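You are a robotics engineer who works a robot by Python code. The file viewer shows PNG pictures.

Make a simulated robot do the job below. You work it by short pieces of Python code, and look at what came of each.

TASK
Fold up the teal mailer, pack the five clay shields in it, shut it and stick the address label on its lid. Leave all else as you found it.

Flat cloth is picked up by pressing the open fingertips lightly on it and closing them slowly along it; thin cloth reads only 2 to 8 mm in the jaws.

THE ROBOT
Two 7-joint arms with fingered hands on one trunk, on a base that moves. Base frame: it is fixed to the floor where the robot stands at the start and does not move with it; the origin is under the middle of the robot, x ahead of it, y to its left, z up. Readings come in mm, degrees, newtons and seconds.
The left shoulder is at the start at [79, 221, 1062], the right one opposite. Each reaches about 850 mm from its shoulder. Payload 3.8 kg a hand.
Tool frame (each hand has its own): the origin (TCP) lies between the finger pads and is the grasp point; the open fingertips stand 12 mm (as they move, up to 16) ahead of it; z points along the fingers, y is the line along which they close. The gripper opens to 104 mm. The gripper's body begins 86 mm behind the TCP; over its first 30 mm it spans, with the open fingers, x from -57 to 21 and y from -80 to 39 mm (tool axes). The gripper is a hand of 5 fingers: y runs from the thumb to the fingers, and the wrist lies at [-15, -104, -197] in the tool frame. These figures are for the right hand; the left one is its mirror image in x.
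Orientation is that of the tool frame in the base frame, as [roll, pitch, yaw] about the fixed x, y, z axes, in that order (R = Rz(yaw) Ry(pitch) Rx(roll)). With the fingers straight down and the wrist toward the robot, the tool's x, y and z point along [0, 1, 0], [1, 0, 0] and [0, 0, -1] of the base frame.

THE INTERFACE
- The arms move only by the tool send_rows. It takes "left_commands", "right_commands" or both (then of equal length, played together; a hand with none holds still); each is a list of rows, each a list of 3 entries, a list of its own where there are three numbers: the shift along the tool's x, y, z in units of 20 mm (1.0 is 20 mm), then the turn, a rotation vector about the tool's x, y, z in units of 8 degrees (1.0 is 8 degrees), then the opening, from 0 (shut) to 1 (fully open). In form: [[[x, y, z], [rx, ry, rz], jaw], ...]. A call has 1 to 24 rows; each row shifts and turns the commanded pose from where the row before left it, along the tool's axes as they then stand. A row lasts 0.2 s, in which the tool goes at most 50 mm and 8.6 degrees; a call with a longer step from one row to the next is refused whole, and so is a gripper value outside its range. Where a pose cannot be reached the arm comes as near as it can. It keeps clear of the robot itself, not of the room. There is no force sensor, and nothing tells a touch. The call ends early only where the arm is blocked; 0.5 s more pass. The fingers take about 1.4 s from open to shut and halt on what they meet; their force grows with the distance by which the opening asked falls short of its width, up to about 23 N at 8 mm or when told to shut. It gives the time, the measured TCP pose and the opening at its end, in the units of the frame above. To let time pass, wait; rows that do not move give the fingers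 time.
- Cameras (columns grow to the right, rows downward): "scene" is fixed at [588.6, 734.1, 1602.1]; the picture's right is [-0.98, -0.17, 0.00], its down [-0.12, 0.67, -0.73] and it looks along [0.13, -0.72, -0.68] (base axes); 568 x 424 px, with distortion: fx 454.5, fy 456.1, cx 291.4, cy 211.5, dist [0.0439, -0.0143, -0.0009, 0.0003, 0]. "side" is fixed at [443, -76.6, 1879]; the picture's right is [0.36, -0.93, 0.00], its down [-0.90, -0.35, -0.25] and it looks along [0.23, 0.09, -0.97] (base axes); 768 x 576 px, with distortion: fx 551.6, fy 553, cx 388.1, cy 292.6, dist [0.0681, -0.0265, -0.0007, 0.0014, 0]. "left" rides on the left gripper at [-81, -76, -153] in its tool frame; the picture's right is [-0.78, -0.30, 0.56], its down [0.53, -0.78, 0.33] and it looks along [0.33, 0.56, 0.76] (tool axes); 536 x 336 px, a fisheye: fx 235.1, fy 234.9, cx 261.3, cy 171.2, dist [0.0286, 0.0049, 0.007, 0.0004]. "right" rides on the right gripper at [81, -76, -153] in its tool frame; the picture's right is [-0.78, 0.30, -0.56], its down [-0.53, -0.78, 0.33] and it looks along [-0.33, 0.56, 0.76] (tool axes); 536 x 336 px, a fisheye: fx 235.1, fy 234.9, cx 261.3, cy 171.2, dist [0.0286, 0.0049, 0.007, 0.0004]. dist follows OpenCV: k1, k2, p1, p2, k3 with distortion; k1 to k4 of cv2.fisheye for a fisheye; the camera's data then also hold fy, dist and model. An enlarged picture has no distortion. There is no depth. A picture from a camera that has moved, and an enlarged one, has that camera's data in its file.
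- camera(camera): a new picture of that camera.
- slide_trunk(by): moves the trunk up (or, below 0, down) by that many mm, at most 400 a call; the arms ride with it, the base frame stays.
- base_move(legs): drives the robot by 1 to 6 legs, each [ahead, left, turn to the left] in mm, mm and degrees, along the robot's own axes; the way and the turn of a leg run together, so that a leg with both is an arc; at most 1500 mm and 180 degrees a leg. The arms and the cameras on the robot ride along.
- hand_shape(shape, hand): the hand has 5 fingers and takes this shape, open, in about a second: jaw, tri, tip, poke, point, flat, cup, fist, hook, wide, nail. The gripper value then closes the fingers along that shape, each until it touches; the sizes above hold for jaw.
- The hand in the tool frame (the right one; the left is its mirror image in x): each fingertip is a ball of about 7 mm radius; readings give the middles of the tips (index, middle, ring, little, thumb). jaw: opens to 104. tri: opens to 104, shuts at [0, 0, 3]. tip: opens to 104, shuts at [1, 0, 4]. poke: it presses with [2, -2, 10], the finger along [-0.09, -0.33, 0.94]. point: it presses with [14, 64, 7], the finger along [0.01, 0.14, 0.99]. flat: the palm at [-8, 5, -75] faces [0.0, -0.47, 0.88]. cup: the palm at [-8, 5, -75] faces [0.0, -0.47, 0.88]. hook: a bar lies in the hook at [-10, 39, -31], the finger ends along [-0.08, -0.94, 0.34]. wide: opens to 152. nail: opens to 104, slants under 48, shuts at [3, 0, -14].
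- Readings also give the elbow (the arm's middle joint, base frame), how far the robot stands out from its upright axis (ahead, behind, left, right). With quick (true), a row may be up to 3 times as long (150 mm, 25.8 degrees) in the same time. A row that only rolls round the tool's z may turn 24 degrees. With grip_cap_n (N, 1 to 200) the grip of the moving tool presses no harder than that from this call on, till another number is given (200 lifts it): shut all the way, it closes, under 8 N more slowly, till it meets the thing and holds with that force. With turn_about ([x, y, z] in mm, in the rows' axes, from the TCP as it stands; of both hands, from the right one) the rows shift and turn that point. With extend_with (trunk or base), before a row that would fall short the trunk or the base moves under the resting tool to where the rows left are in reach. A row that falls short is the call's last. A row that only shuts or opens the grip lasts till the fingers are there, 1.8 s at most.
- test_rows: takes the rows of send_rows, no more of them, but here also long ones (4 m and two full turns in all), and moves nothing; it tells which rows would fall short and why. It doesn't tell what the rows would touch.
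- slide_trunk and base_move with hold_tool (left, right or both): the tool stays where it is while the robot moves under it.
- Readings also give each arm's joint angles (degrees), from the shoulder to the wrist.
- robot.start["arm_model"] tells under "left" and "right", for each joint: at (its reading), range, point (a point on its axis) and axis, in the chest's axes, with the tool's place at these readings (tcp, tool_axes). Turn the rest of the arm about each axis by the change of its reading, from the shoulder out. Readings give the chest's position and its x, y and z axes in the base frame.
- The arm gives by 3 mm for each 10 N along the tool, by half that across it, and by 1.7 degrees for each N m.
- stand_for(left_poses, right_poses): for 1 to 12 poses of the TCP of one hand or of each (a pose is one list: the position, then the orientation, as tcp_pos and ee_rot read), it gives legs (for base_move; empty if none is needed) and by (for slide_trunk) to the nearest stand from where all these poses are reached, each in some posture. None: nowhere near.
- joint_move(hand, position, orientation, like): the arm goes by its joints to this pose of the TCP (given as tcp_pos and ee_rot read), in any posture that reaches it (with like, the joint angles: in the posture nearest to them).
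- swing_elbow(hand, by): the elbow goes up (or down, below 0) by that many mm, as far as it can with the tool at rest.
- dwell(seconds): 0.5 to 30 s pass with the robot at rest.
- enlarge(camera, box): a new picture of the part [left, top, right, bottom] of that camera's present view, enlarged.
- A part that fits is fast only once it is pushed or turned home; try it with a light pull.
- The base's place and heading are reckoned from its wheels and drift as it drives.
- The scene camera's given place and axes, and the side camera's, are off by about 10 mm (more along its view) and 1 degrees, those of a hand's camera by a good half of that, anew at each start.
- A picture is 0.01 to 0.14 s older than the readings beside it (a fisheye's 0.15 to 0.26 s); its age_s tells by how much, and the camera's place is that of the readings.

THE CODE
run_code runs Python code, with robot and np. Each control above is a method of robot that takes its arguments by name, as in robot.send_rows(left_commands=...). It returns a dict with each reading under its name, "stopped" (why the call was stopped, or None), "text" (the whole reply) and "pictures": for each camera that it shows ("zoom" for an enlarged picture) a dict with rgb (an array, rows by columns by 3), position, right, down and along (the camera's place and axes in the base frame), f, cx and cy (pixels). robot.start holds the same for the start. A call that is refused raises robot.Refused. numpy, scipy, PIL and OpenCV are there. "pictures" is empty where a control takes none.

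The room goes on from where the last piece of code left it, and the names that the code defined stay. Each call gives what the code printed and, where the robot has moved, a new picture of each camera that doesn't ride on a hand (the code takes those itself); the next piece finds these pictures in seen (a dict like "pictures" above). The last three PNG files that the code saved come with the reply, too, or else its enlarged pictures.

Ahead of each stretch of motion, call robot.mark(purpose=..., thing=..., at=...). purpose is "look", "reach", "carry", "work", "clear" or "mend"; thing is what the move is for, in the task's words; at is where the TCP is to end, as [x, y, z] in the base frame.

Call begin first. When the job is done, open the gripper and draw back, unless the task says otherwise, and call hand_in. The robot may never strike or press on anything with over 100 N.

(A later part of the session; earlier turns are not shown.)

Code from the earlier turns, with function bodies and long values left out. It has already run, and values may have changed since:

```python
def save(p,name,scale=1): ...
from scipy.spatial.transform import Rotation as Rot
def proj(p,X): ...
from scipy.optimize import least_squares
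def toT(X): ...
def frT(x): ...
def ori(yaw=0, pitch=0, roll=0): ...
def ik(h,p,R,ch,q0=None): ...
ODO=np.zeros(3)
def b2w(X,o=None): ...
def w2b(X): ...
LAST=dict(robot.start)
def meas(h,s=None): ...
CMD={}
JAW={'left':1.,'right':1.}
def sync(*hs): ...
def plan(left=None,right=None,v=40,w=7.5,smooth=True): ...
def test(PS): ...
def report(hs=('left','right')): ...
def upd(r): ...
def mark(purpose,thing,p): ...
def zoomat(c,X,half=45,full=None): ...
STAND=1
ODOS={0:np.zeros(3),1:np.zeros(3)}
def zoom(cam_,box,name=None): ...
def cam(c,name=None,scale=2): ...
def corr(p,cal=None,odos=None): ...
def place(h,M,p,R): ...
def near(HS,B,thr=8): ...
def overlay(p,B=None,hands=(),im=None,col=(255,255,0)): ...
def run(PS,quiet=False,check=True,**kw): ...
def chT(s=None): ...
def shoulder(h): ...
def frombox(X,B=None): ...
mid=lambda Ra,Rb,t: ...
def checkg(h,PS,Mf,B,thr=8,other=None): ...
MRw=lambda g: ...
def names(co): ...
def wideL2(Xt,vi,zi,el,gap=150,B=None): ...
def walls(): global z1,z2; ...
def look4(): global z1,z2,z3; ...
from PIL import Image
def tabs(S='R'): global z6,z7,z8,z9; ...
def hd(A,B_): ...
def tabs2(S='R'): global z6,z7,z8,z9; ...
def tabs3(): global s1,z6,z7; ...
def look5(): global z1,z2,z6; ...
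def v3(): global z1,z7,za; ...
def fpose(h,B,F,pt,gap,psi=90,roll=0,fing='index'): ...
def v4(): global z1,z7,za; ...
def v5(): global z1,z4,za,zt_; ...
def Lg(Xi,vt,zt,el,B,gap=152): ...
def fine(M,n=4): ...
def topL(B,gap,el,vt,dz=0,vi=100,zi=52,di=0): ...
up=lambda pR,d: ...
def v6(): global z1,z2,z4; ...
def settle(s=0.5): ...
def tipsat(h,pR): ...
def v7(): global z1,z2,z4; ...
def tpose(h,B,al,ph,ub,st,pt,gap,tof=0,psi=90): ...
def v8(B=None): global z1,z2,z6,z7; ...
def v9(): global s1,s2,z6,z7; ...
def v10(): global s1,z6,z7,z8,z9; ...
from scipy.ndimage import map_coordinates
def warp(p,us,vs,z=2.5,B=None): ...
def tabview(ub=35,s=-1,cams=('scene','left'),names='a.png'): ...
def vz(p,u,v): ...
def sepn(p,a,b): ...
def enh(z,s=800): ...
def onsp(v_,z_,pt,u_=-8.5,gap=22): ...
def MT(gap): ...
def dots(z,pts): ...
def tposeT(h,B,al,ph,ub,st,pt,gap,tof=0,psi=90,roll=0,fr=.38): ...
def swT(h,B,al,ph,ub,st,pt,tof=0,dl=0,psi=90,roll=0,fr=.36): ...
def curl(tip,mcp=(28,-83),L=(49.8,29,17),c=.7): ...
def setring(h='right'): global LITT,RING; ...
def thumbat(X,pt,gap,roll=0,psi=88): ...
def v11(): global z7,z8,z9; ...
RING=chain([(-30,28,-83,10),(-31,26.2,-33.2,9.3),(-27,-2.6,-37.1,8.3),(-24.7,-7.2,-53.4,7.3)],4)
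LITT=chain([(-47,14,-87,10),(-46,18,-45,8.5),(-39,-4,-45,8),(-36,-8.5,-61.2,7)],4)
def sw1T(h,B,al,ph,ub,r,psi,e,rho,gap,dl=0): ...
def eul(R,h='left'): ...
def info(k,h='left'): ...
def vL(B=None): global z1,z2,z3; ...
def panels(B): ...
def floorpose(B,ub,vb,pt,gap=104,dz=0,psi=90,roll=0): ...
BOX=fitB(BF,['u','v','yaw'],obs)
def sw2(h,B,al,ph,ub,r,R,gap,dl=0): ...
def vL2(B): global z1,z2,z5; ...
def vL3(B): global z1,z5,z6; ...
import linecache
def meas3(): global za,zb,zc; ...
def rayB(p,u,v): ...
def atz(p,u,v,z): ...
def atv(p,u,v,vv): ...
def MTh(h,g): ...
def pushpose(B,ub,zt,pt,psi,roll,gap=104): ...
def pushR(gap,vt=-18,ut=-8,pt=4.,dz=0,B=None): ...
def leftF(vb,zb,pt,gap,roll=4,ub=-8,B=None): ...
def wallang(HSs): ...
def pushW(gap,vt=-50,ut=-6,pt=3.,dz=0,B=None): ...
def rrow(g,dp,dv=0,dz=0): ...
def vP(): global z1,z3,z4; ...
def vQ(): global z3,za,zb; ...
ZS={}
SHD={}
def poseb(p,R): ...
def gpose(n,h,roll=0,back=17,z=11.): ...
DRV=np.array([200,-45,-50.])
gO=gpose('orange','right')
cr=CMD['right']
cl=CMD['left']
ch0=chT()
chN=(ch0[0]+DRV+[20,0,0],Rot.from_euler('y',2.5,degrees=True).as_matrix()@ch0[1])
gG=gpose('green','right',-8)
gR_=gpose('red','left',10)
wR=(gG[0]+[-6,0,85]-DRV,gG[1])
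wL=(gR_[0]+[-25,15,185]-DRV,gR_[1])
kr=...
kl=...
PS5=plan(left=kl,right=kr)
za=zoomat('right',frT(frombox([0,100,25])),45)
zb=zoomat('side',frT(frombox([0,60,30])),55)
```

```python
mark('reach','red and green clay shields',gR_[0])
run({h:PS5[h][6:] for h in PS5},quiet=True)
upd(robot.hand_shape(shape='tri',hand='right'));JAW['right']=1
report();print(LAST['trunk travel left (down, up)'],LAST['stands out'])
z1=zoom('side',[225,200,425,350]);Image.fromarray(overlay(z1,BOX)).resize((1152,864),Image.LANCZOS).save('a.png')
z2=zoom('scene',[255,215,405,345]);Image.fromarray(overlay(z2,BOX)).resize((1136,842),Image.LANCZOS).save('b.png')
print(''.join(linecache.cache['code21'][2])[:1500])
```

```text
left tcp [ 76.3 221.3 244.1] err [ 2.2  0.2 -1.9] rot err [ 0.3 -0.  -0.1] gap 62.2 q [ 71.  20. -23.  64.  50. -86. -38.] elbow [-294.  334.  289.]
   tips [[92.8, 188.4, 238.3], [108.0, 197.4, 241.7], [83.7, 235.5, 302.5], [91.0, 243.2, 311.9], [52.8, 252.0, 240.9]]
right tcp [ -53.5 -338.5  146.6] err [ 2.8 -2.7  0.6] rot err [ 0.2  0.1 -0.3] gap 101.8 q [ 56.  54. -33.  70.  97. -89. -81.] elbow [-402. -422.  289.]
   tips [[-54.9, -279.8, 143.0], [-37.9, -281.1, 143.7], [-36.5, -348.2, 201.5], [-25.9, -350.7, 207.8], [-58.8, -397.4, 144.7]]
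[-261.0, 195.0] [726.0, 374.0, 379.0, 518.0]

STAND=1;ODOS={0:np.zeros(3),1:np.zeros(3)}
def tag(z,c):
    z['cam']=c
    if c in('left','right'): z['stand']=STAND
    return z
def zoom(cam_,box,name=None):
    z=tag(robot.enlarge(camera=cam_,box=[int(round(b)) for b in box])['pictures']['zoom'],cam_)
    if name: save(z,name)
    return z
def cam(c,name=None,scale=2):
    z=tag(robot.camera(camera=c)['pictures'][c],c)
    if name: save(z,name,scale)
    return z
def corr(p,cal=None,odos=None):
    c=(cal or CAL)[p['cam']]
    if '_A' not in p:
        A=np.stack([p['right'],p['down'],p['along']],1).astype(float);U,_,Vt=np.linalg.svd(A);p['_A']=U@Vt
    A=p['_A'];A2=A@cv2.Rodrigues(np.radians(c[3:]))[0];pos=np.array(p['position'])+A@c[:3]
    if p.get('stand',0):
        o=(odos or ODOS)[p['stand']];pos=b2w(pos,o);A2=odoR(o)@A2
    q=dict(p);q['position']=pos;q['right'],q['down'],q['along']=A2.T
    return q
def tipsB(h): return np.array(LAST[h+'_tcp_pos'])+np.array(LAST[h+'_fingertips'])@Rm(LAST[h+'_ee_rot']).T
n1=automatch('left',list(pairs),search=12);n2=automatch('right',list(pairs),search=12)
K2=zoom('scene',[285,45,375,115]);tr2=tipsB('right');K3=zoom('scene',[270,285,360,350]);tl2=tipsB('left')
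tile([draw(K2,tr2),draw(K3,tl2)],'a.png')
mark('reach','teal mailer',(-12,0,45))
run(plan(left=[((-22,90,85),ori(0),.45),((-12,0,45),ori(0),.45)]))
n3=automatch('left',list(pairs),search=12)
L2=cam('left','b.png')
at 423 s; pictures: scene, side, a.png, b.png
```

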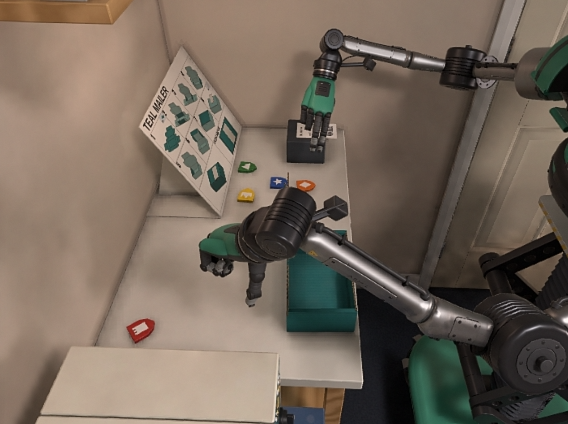

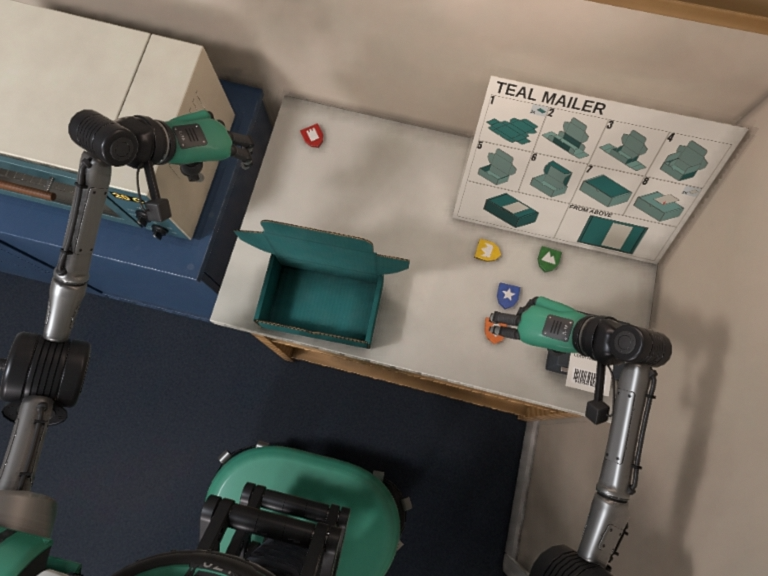

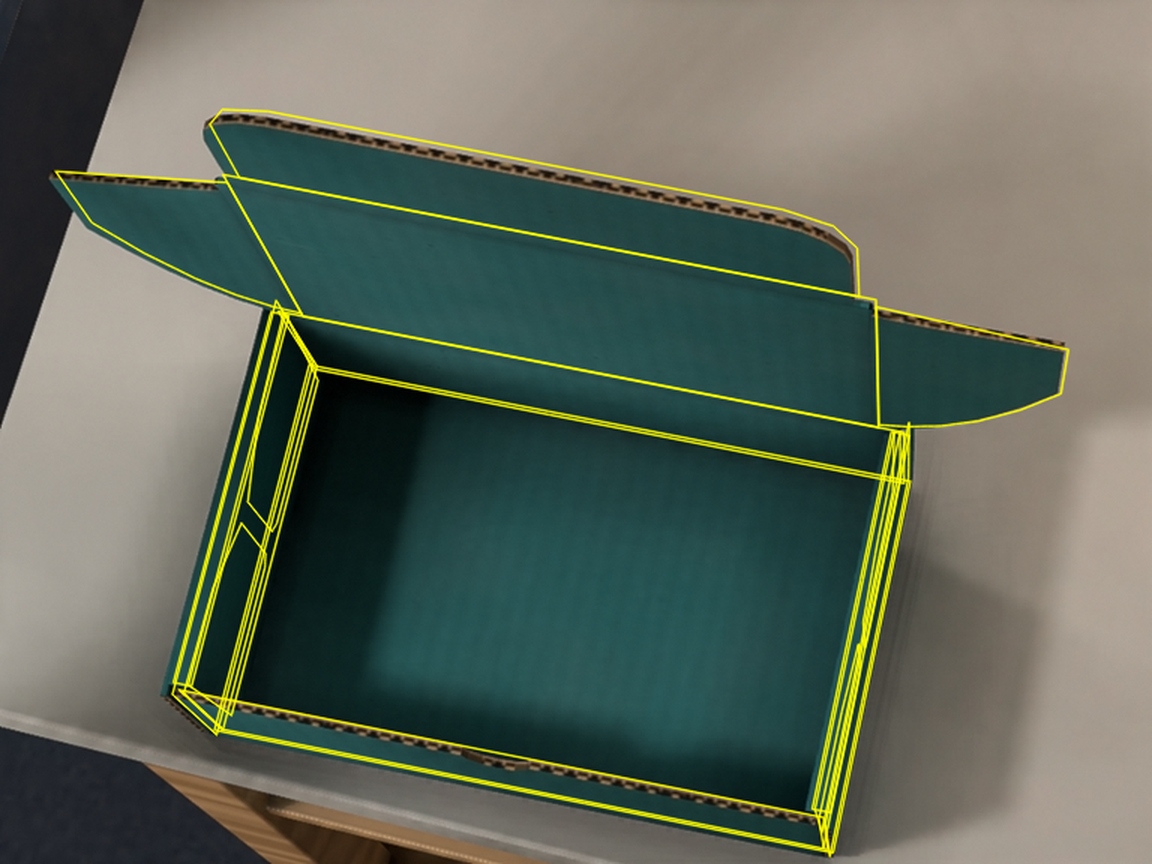

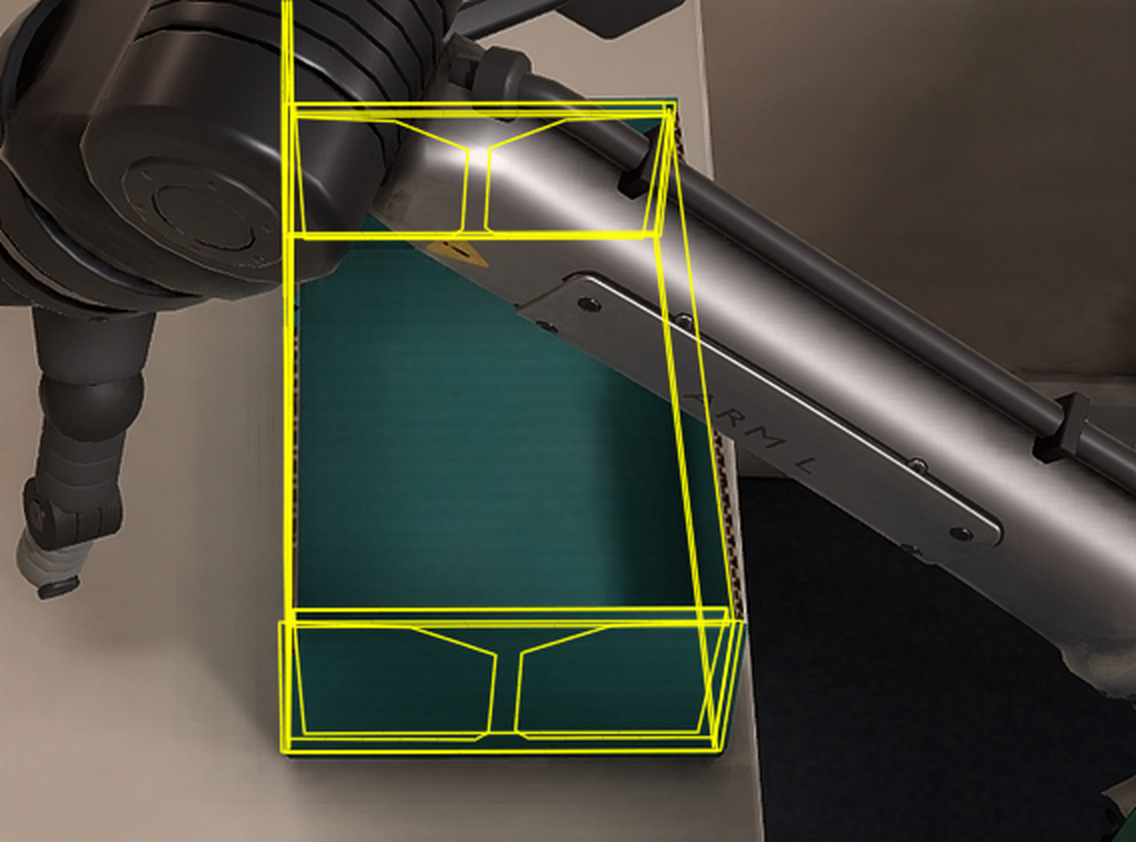

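```python
BOX.update(u=-57.3,v=39.3,lid=-0.5)
mark('reach','red and green clay shields',gR_[0])
r=upd(robot.slide_trunk(by=-50));print(np.round(meas('left')[0]),np.round(meas('right')[0]),np.round(shoulder('left')),np.round(toT(b2w(LAST['left_elbow']))),LAST['stands out'])
r=upd(robot.base_move(legs=[[195,-45,0]]));print(r['text'][:300]);sync();report();print(np.round(shoulder('left')),np.round(shoulder('right')))
settle()
zl=cam('left','a.png');zr=cam('right','b.png')
```

```text
[ 76. 223. 198.] [ -57. -337.   96.] [-544.  246.  330.] [-285.  336.  226.] [725.0, 374.0, 381.0, 518.0]
t: 427.4
left_tcp_pos: [955.7, 296.9, 995.8]
left_ee_rot: [-179.8, -10.0, 46.4]
left_finger_gap: 62.2
left_shape: tri
left_fingertips: [[-8.9, 36.0, 4.2], [8.9, 38.6, 3.9], [24.8, -6.5, -54.9], [36.8, -7.8, -62.2], [0.6, -38.6, 3.5]]
left_joint angles: [70.8, 20.2, -20.1, 70.1, 48.7, -89.6, -36.4]
l
left tcp [279.3 174.5 195.8] err [0. 0. 0.] rot err [0. 0. 0.] gap 62.2 q [ 71.  20. -20.  70.  49. -90. -36.] elbow [-84. 294. 225.]
   tips [[295.9, 141.6, 190.0], [311.1, 150.6, 193.4], [286.9, 188.8, 254.2], [294.2, 196.5, 263.5], [255.8, 205.2, 192.6]]
right tcp [ 145.2 -381.8   94.3] err [0. 0. 0.] rot err [0. 0. 0.] gap 101.8 q [ 49.  50. -15.  77.  88. -96. -79.] elbow [-195. -459.  201.]
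   tips [[143.8, -323.0, 90.7], [160.9, -324.4, 91.4], [162.0, -391.2, 151.7], [173.1, -392.9, 160.5], [139.7, -440.6, 92.4]]
[-339.  200.  332.] [-339. -242.  332.]
at 428 s; pictures: scene, side, a.png, b.png
```

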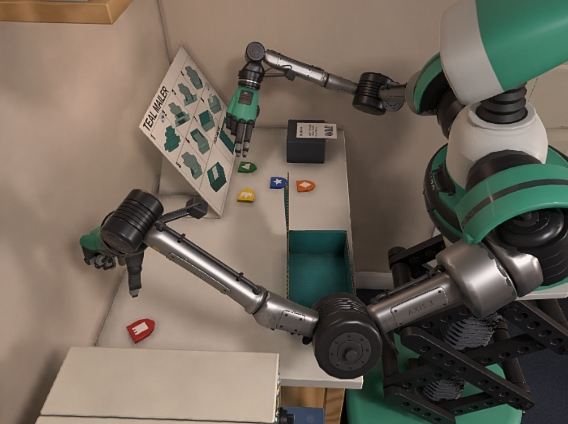

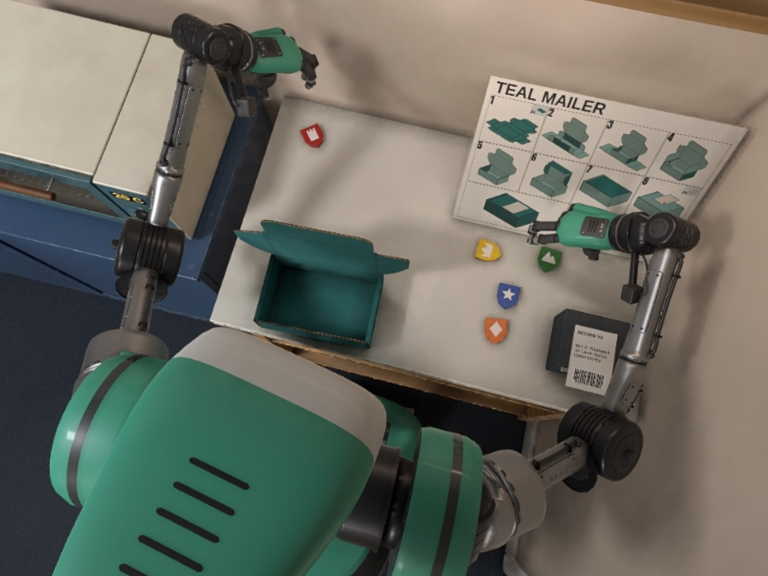

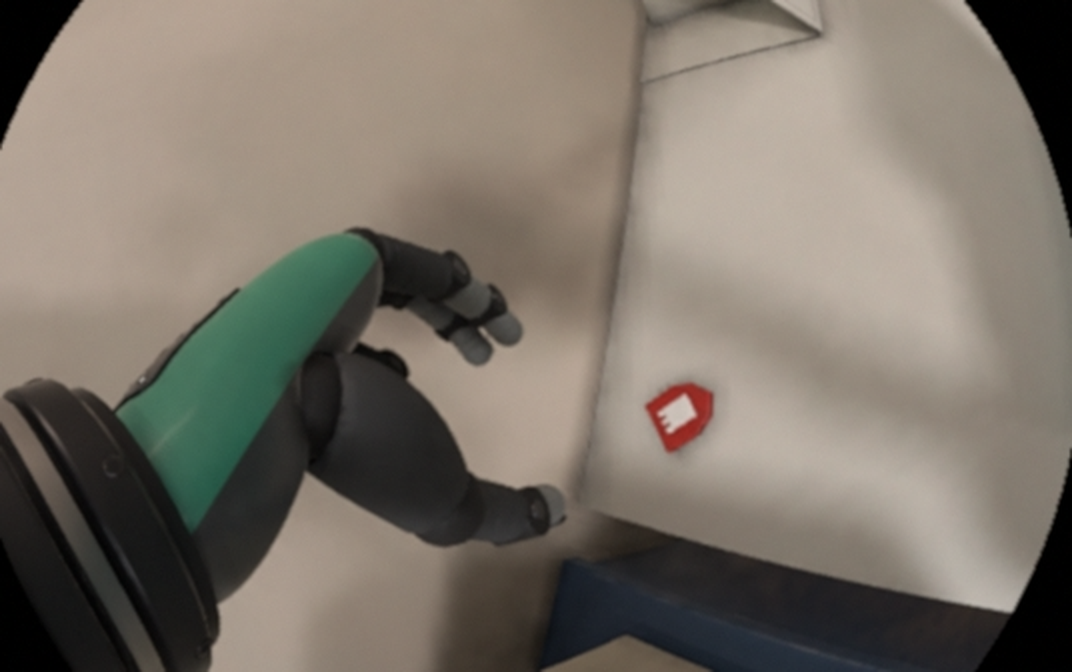

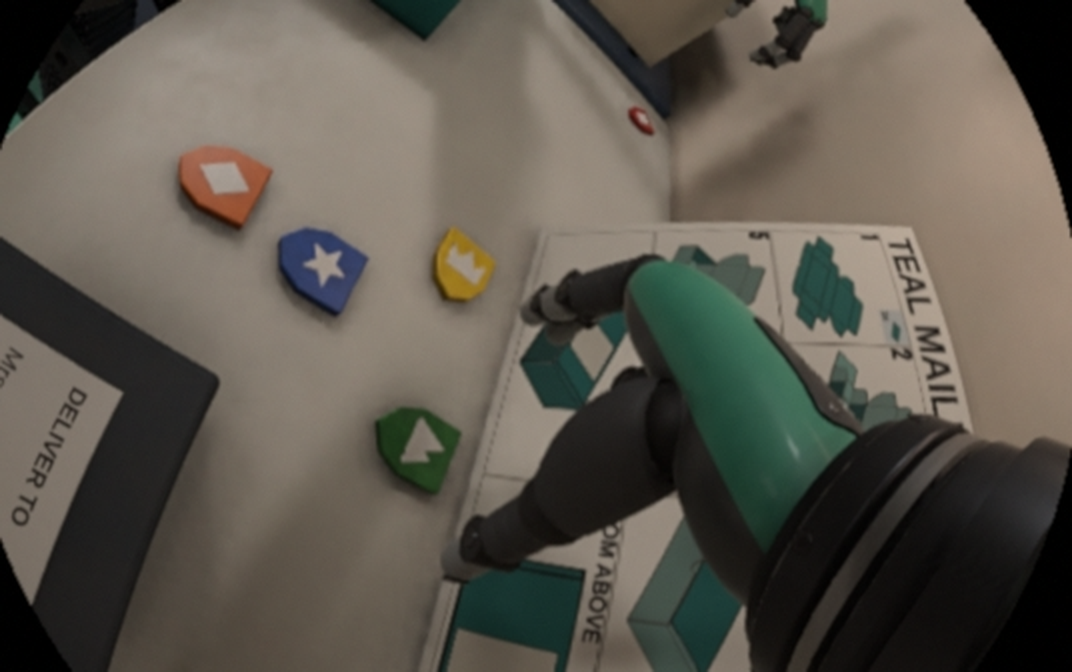

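```python
from scipy import ndimage as ndi
def emblem(z,Xt,h=8.):
    # centroid of the white emblem, taken on a rectified patch
    us=np.arange(-30,30.01,.25);U,V=np.meshgrid(us+Xt[0],us+Xt[1],indexing='ij');X=np.c_[U.ravel(),V.ravel(),np.full(U.size,h)]
    uv=proj(corr(z),frT(X));im=np.stack([map_coordinates(z['rgb'][...,c].astype(float),[uv[:,1],uv[:,0]],order=1,mode='nearest') for c in range(3)],-1).reshape(U.shape+(3,))
    sat=(im.max(-1)-im.min(-1))/(im.max(-1)+1);col=sat>0.42;lab,n=ndi.label(col);big=lab==1+np.argmax(ndi.sum(col,lab,range(1,n+1)));em=ndi.binary_fill_holes(big)&~big
    lab,n=ndi.label(em);em=lab==1+np.argmax(ndi.sum(em,lab,range(1,n+1)))
    return np.array([U[em].mean(),V[em].mean()]),em.sum()/16
EMB={n:emblem(ZS[n][0],SHD[n]['top']+22*SHD[n]['d'])[0] for n in SHD}
for n in SHD: SHD[n]['top']=SHD[n]['top']+[0.6,-0.3]
def odofit(pairs_,apply=True):
    global ODO,STAND
    A=[];B_=[]
    for c,n in pairs_:
        z=zoomat(c,frT(np.r_[EMB[n],8]),30);e,ar=emblem(z,EMB[n]);print(c,n,np.round(e-EMB[n],1),round(ar));A.append(frT(np.r_[e,0]));B_.append(frT(np.r_[EMB[n],0]))
    Ab=np.array([w2b(a) for a in A]);B_=np.array(B_)
    s=least_squares(lambda o:np.r_[(b2w(Ab,o)-B_)[:,:2].ravel(),(o[2]-ODO[2])*1.0],ODO.copy());print('odo',np.round(s.x,2).tolist(),'res',np.round(s.fun,1))
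    if apply: STAND+=1;ODO=s.x.copy();ODOS[STAND]=ODO
    return s.x
print(ODOS,ODO)
odofit([('left','red'),('right','green'),('right','blue'),('right','orange'),('right','yellow')]);sync();report()
```

```text
{0: array([0., 0., 0.]), 1: array([-1.6, -1.3, -0. ])} [-1.6 -1.3 -0. ]
left red [ 3.7 -1.1] 457
right green [ 4.7 -1.4] 376
right blue [11.3 -5.3] 483
right orange [ 4.9 -1.2] 395
right yellow [ 4.9 -1.5] 418
odo [-6.65, 1.11, -0.34] res [-0.2  0.  -2.1  0.4  5.2 -2.3 -1.6  1.5 -1.3  0.4 -0.3]
left tcp [275.  176.  196.1] err [0. 0. 0.] rot err [0. 0. 0.] gap 62.2 q [ 71.  20. -20.  70.  49. -90. -36.] elbow [-87. 297. 225.]
   tips [[291.4, 142.9, 190.4], [306.6, 151.9, 193.7], [282.6, 190.3, 254.5], [290.0, 197.9, 263.8], [251.7, 206.8, 192.8]]
right tcp [ 138.  -379.7   94.6] err [0. 0. 0.] rot err [0. 0. 0.] gap 101.8 q [ 49.  50. -15.  77.  88. -96. -79.] elbow [-202. -455.  201.]
   tips [[136.9, -320.9, 91.0], [153.9, -322.4, 91.7], [154.7, -389.2, 152.0], [165.8, -390.9, 160.8], [132.2, -438.5, 92.7]]
at 428 s; pictures: 1807_zoom.png, 1809_zoom.png, 1811_zoom.png
```

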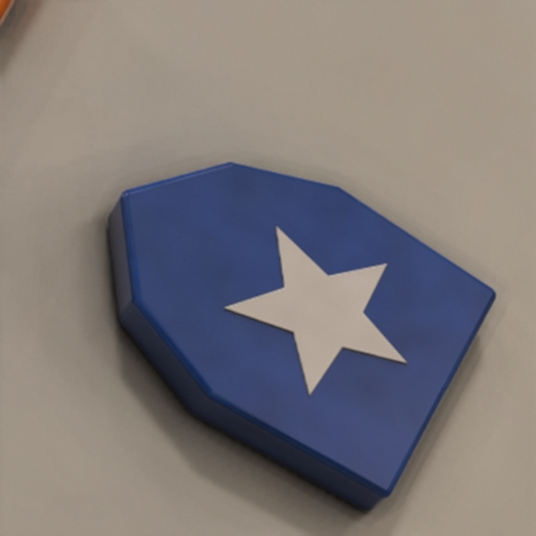

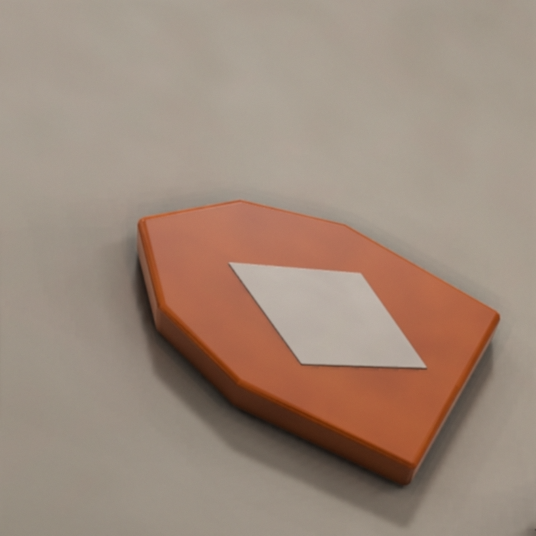

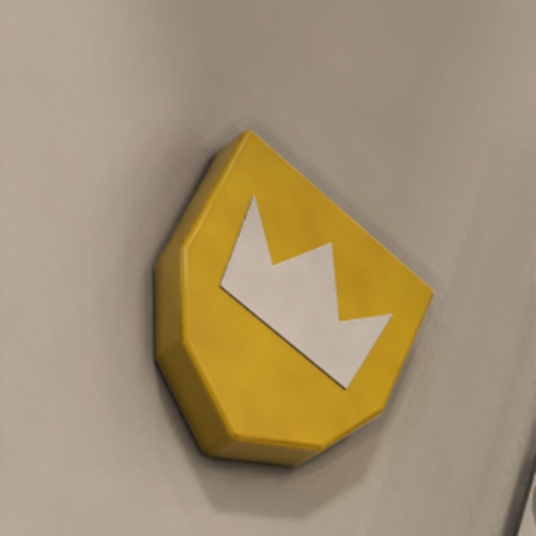

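```python
odofit([('left','red'),('right','green'),('right','orange'),('right','yellow')]);sync()
def gpose(n,h,roll=0,back=17,z=12.,pt=0.8):
    s=SHD[n];yaw=(s['hdg']-90 if h=='right' else s['hdg']+90);yaw=(yaw+180)%360-180
    if n=='yellow': yaw=s['hdg']+90
    return np.r_[s['top']+back*s['d'],z],ori(yaw,pt,0)@Rot.from_euler('y',roll,degrees=True).as_matrix()
for n,h,rl in(('red','left',7),('red','left',-7),('green','right',5),('green','right',-5)):
    k=gpose(n,h,rl);wr=k[0]+k[1]@[15 if h=='left' else -15,-104,-197];print(n,rl,np.round(k[1][:,2],2),round(np.linalg.norm(wr-shoulder(h))))
```

```text
left red [-0.2  0.1] 456
right green [-2.   0.6] 377
right orange [-1.3  1.6] 396
right yellow [-1.3  0.6] 416
odo [-5.96, -0.19, -0.14] res [-0.2 -0.1 -0.2 -0.1  0.2  0.4  0.1 -0.1  0.2]
red 7 [ 0.1  0.1 -1. ] 583
red -7 [-0.1 -0.1 -1. ] 623
green 5 [-0.1  0.  -1. ] 589
green -5 [ 0.1  0.  -1. ] 557
at 428 s; pictures: 1815_zoom.png, 1817_zoom.png, 1819_zoom.png
```

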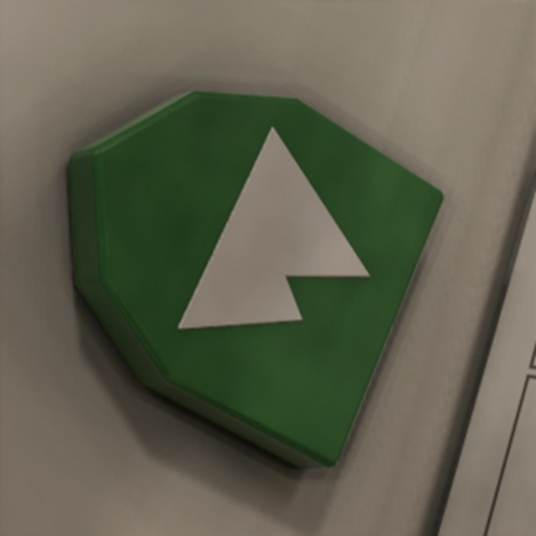

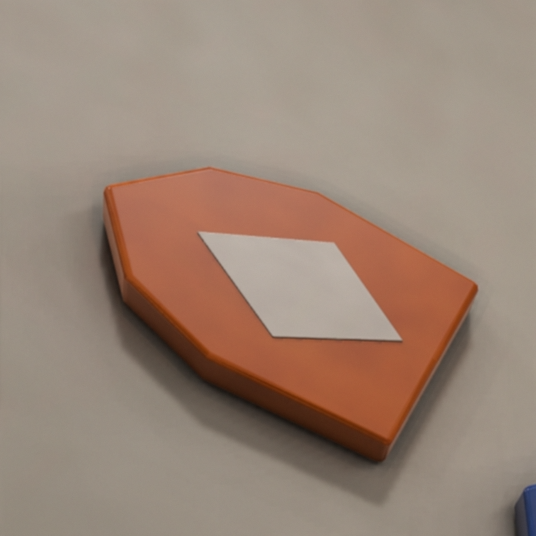

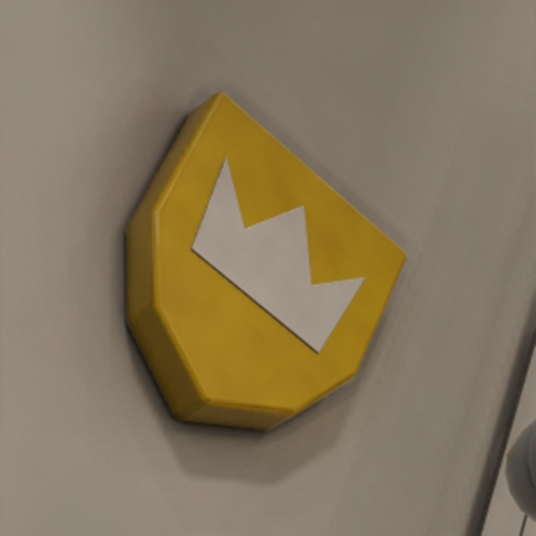

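```python
gR_=gpose('red','left',7.5,back=16);gG=gpose('green','right',-5,back=17)
setring('left');RL,LL_=RING.copy(),LITT.copy();setring('right');RR,LR_=RING.copy(),LITT.copy()
PS6=plan(left=[(gR_[0]+[-4,2,70],gR_[1],58/104,35)],right=[(gG[0]+[-2,0,25],gG[1],58/104,20)])
checkg('left',PS6,lambda j:MTh('left',j*104),BOX,thr=40);checkg('right',PS6,lambda j:MTh('right',j*104),BOX,thr=30)
print(near(place('right',MTh('right',58),*gG),BOX,20),near(place('left',MTh('left',58),*gR_),BOX,40))
mark('reach','red and green clay shields',gR_[0])
run(PS6,grip_cap_n=10)
z1=zoom('side',[60,130,300,310]);save(z1,'a.png',1.3);z2=zoom('scene',[190,260,410,424]);save(z2,'b.png',1.6)
```

```text
left 5 rows {'middle/wallB': (31.3, 4), 'little/wallB': (31.8, 4), 'palm/wallB': (34.6, 4), 'ring/wallB': (35.9, 4)}
right 5 rows {'index/shields': (13.7, 4), 'middle/shields': (15.0, 4), 'thumb/shields': (20.9, 4), 'index/table': (25.7, 4), 'thumb/table': (26.6, 4), 'middle/table': (27.0, 4)}
{'index/shields': -11.3, 'middle/shields': -10.0, 'index/table': 0.7, 'thumb/table': 1.6, 'middle/table': 2.0, 'thumb/shields': 10.4, 'little/card': 17.0, 'middle/card': 19.2} {'index/table': 0.4, 'thumb/table': 1.6, 'middle/table': 2.4, 'index/apron': 26.4, 'middle/wallB': 27.3, 'thumb/apron': 27.6, 'little/wallB': 27.8, 'middle/apron': 28.4, 'palm/wallB': 30.6, 'ring/wallB': 31.9, 'wrist/oven': 35.5}
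left tcp [297.5 163.8  82.4] err [1.  0.3 0.4] rot err [ 0.4 -0.2 -0.4] gap 58.8 q [ 64.  17. -21.  60.  48. -76. -43.] elbow [-94. 276. 193.]
   tips [[313.0, 130.6, 77.7], [328.7, 140.8, 79.2], [306.3, 180.0, 140.1], [313.9, 187.9, 149.0], [274.6, 192.5, 79.0]]
right tcp [ 148.  -379.9   37.7] err [-0.3  1.2  0.7] rot err [-0.2 -0.2 -0.1] gap 58.3 q [ 49.  46. -18.  68.  85. -94. -85.] elbow [-186. -441.  190.]
   tips [[142.7, -343.5, 33.5], [161.4, -345.8, 35.0], [167.0, -389.2, 95.3], [178.1, -391.3, 102.4], [144.8, -417.7, 34.4]]
at 429 s; pictures: scene, side, a.png, b.png
```

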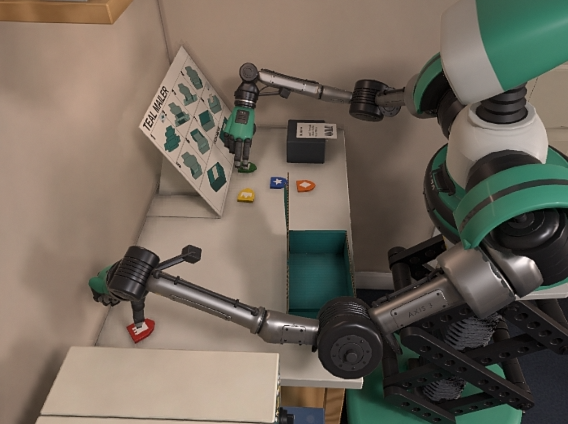

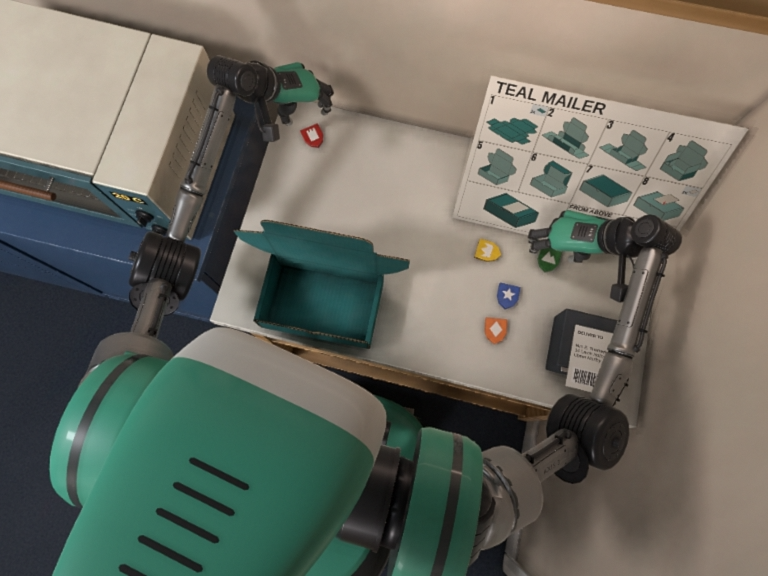

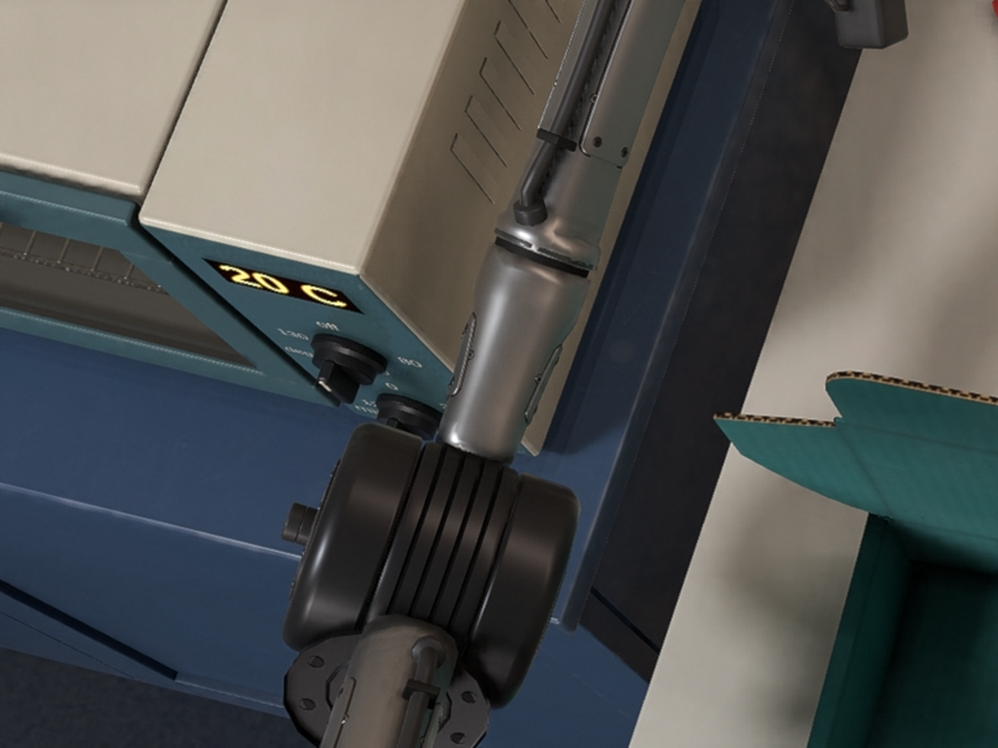

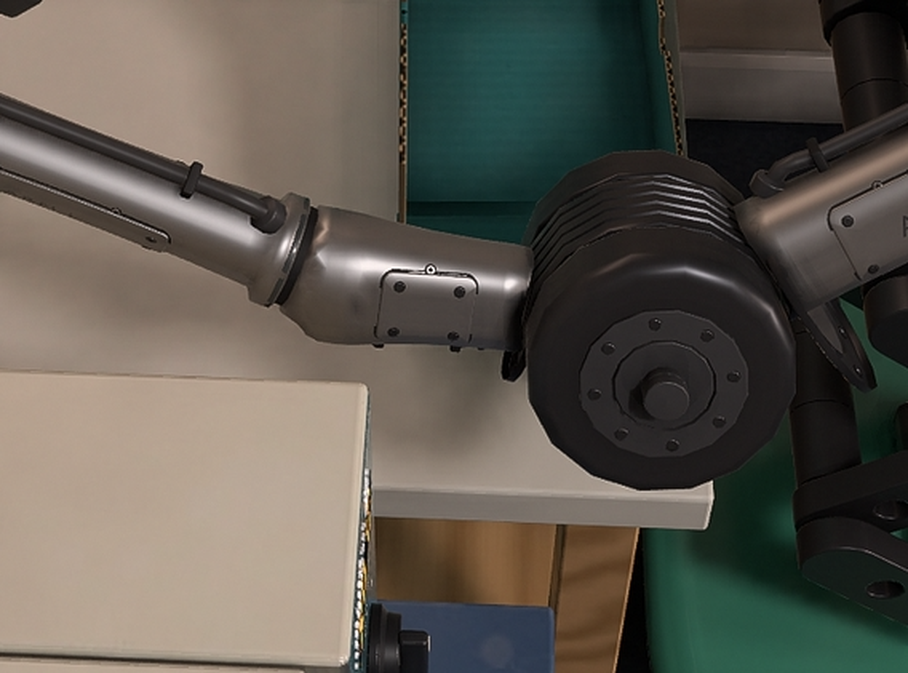

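```python
eL=np.array([-.8,-.3,-1.3]);eR=np.array([.3,-1.,-1.6])
PS6=plan(left=[(gR_[0]+eL+[0,0,12],gR_[1],None,25),(gR_[0]+eL,gR_[1],None,7)],right=[(gG[0]+eR+[0,0,8],gG[1],None,8),(gG[0]+eR,gG[1],None,4)])
run(PS6)
run({h:[(CMD[h][0],CMD[h][1],25/104)] for h in('left','right')},grip_cap_n=10);settle(0.5)
za=zoomat('left',frT(gR_[0]),38);zb=zoomat('right',frT(gG[0]),38);Image.fromarray(np.hstack([za['rgb'],zb['rgb']])).save('a.png')
```

```text
left tcp [299.3 161.3  12.6] err [-0.4  0.2  1.9] rot err [-0.1 -0.1 -0.3] gap 58.9 q [ 60.  15. -21.  53.  48. -68. -48.] elbow [-105.  267.  178.]
   tips [[314.8, 128.1, 8.1], [330.5, 138.4, 9.5], [308.2, 178.0, 70.2], [315.8, 186.1, 78.9], [276.4, 190.0, 9.0]]
right tcp [ 150.3 -384.2   11.9] err [-0.3 -2.1  1.5] rot err [-0.1 -0.2 -0.1] gap 57.2 q [ 48.  44. -19.  64.  84. -92. -88.] elbow [-188. -437.  185.]
   tips [[145.0, -347.9, 7.7], [163.1, -349.0, 8.9], [169.3, -393.3, 68.7], [180.7, -395.9, 76.9], [147.0, -422.0, 8.6]]
left tcp [300.1 161.8  13.6] err [0.4 0.7 2.9] rot err [-0.1 -0.1 -0.2] gap 35.5 q [ 60.  15. -21.  53.  48. -68. -48.] elbow [-104.  264.  177.]
   tips [[309.7, 135.8, 9.0], [322.5, 147.6, 9.8], [308.9, 178.6, 71.1], [316.4, 186.7, 79.9], [281.7, 183.8, 9.0]]
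right tcp [ 148.9 -382.5   13.4] err [-1.7 -0.4  3. ] rot err [-0.1 -0.2 -0.1] gap 38.5 q [ 48.  44. -19.  64.  84. -92. -88.] elbow [-188. -437.  185.]
   tips [[142.9, -355.5, 8.2], [160.9, -357.4, 11.4], [167.9, -391.6, 70.2], [179.3, -394.2, 78.4], [146.3, -410.3, 10.3]]
at 432 s; pictures: scene, side, a.png
```

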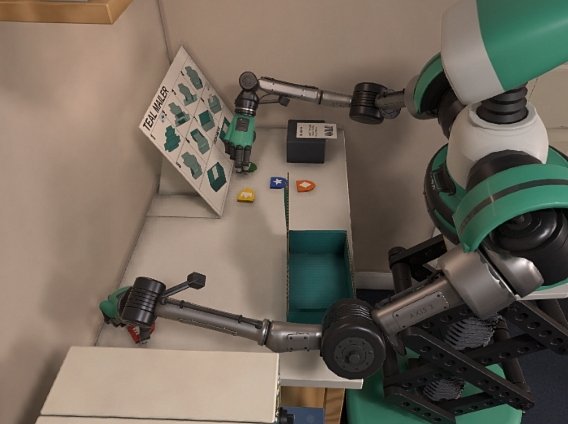

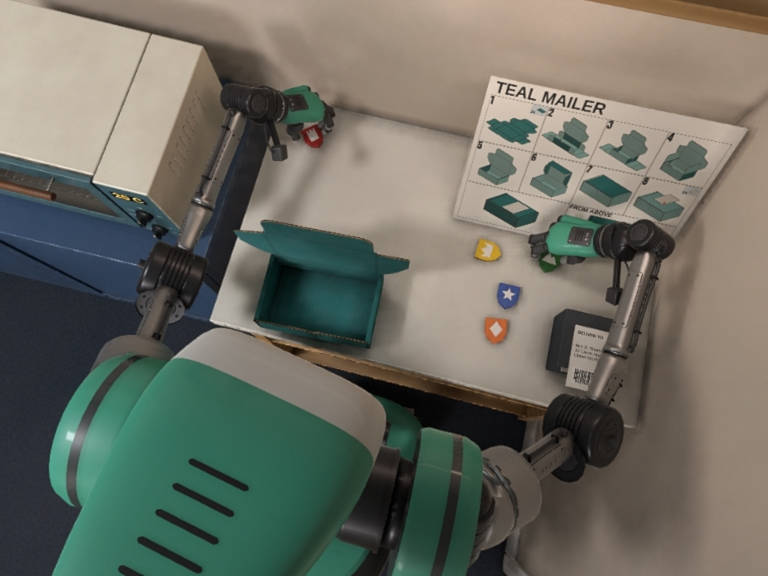

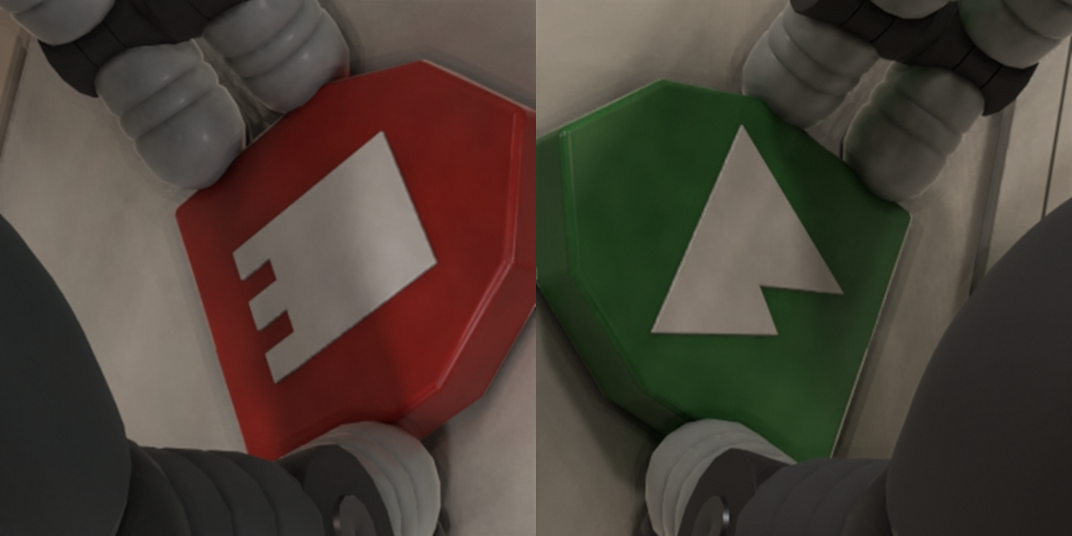

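```python
mark('carry','red and green clay shields',frombox([-10,30,14]))
run({h:[(CMD[h][0]+[0,0,dz],CMD[h][1],JAW[h]) for dz in (4,10,18)] for h in('left','right')});settle(0.5)
za=zoomat('left',frT(meas('left')[0]),38);zb=zoomat('right',frT(meas('right')[0]),38);Image.fromarray(np.hstack([za['rgb'],zb['rgb']])).save('a.png')
za=zoomat('scene',frT(meas('left')[0]),24);zb=zoomat('scene',frT(meas('right')[0]),20);Image.fromarray(np.hstack([za['rgb'],zb['rgb']])).save('b.png');report()
```

```text
left tcp [298.4 162.1  28.5] err [-1.3  1.  -0.2] rot err [-0.1  0.  -0.2] gap 36.4 q [ 61.  16. -21.  55.  48. -70. -47.] elbow [-102.  270.  181.]
   tips [[306.6, 138.3, 23.9], [321.3, 149.2, 26.1], [307.7, 177.0, 95.4], [315.2, 185.4, 103.1], [281.5, 184.7, 24.7]]
right tcp [ 149.2 -384.2   28.3] err [-1.4 -2.1 -0.1] rot err [-0.3 -0.2 -0.2] gap 37.3 q [ 49.  45. -18.  66.  84. -94. -86.] elbow [-187. -439.  189.]
   tips [[143.2, -356.9, 23.6], [161.2, -359.1, 26.2], [167.1, -392.7, 95.3], [179.3, -394.0, 100.5], [146.6, -408.9, 24.8]]
left tcp [298.7 162.2  29. ] err [-0.9  1.   0.3] rot err [-0.1  0.  -0.2] gap 36.4 q [ 61.  16. -21.  55.  48. -70. -47.] elbow [-99. 271. 180.]
   tips [[306.9, 138.4, 24.4], [321.6, 149.3, 26.6], [308.0, 177.1, 95.9], [315.5, 185.5, 103.6], [281.8, 184.8, 25.2]]
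right tcp [ 149.5 -384.3   28.1] err [-1.2 -2.2 -0.3] rot err [-0.3 -0.2 -0.1] gap 37.3 q [ 49.  45. -18.  66.  84. -94. -86.] elbow [-187. -440.  187.]
   tips [[143.4, -357.0, 23.4], [161.4, -359.2, 26.0], [168.2, -390.8, 96.6], [179.6, -394.1, 100.3], [146.9, -409.0, 24.6]]
at 434 s; pictures: scene, side, a.png, b.png
```

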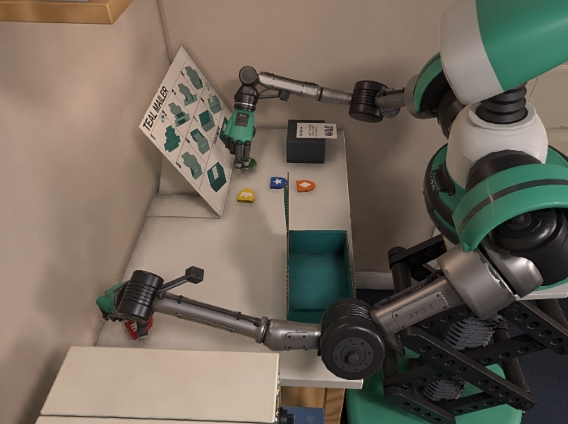

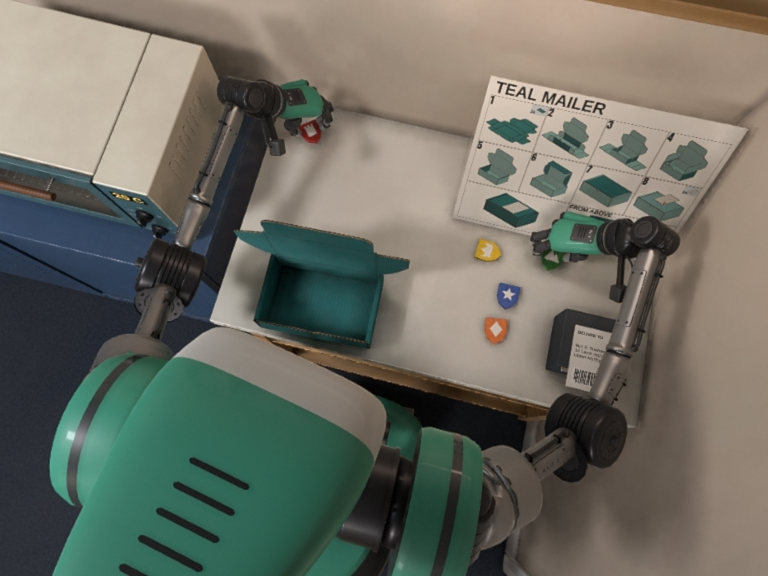

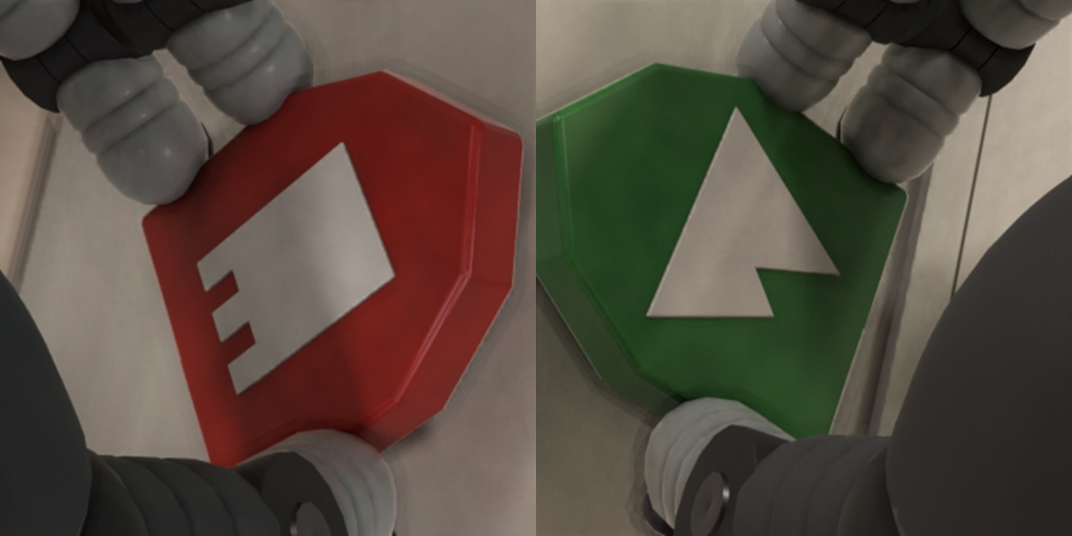

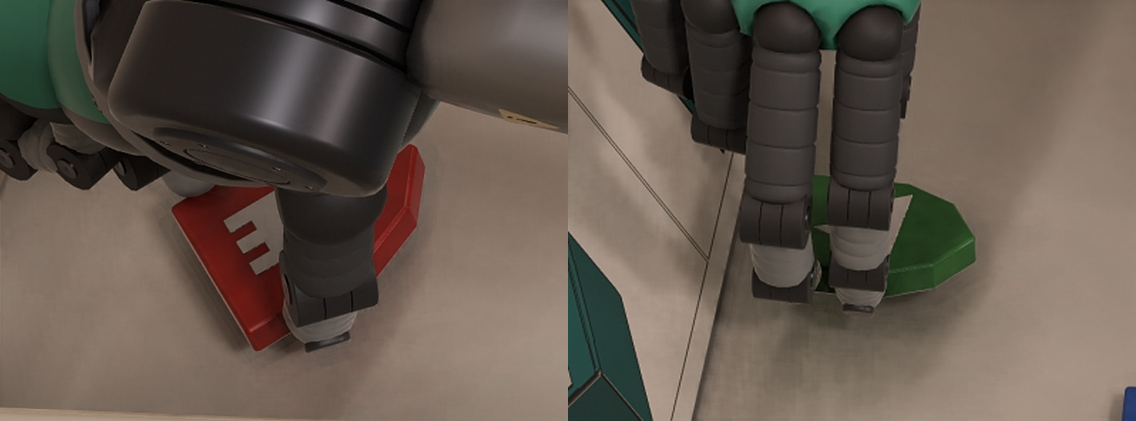

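```python
Rl_put=ori(BOX['yaw']-90,0.8,0)@Rot.from_euler('y',7.5,degrees=True).as_matrix();Rr_put=ori(BOX['yaw']+90,0.8,0)@Rot.from_euler('y',-5,degrees=True).as_matrix()
cl=CMD['left'];cr=CMD['right']
PS7=plan(left=[(cl[0]+[-15,5,80],cl[1],None,28),(np.array([215,195,205.]),mid(cl[1],Rl_put,.3),None,36),(np.array([120,222,222.]),mid(cl[1],Rl_put,.5),None,36)],right=[(cr[0]+[-8,6,40],cr[1],None,16),(np.array([85,-290,105.]),mid(cr[1],Rr_put,.7),None,20)])
checkg('left',PS7,lambda j:MTh('left',38),BOX,thr=40);checkg('right',PS7,lambda j:MTh('right',38),BOX,thr=30)
mark('carry','red and green clay shields',frombox([-2,-38,15]))
run(PS7)
za=cam('left');zb=cam('right');Image.fromarray(np.hstack([za['rgb'],zb['rgb']])).save('a.png')
```

```text
left 10 rows {'little/wallB': (29.5, 0), 'middle/wallB': (31.3, 0), 'palm/wallB': (32.2, 0), 'index/table': (33.2, 0), 'ring/wallB': (33.6, 0), 'thumb/table': (34.6, 0), 'middle/table': (35.3, 0), 'wrist/oven': (39.4, 0)}
right 10 rows {'index/shields': (14.7, 0), 'middle/shields': (16.0, 0), 'thumb/shields': (17.2, 0), 'index/table': (26.7, 0), 'thumb/table': (27.7, 0), 'middle/table': (28.0, 0)}
left tcp [119.8 222.8 220.8] err [-0.2  0.8 -1.2] rot err [-0.  -0.1 -0.1] gap 36.3 q [  55.   43.  -12.  102.   80. -100.  -37.] elbow [-168.  398.  201.]
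   tips [[120.0, 197.6, 216.2], [137.4, 203.3, 218.4], [133.1, 233.9, 287.8], [142.8, 239.5, 295.5], [110.8, 249.6, 217.0]]
right tcp [  84.8 -292.5  104.1] err [-0.2 -2.5 -0.9] rot err [-0.   0.1  0. ] gap 37.5 q [ 41.  49. -14.  96.  91. -97. -67.] elbow [-217. -454.  176.]
   tips [[76.0, -265.9, 99.6], [93.9, -268.0, 101.3], [104.4, -297.3, 172.5], [116.2, -299.6, 176.1], [84.8, -317.3, 100.4]]
at 436 s; pictures: scene, side, a.png
```

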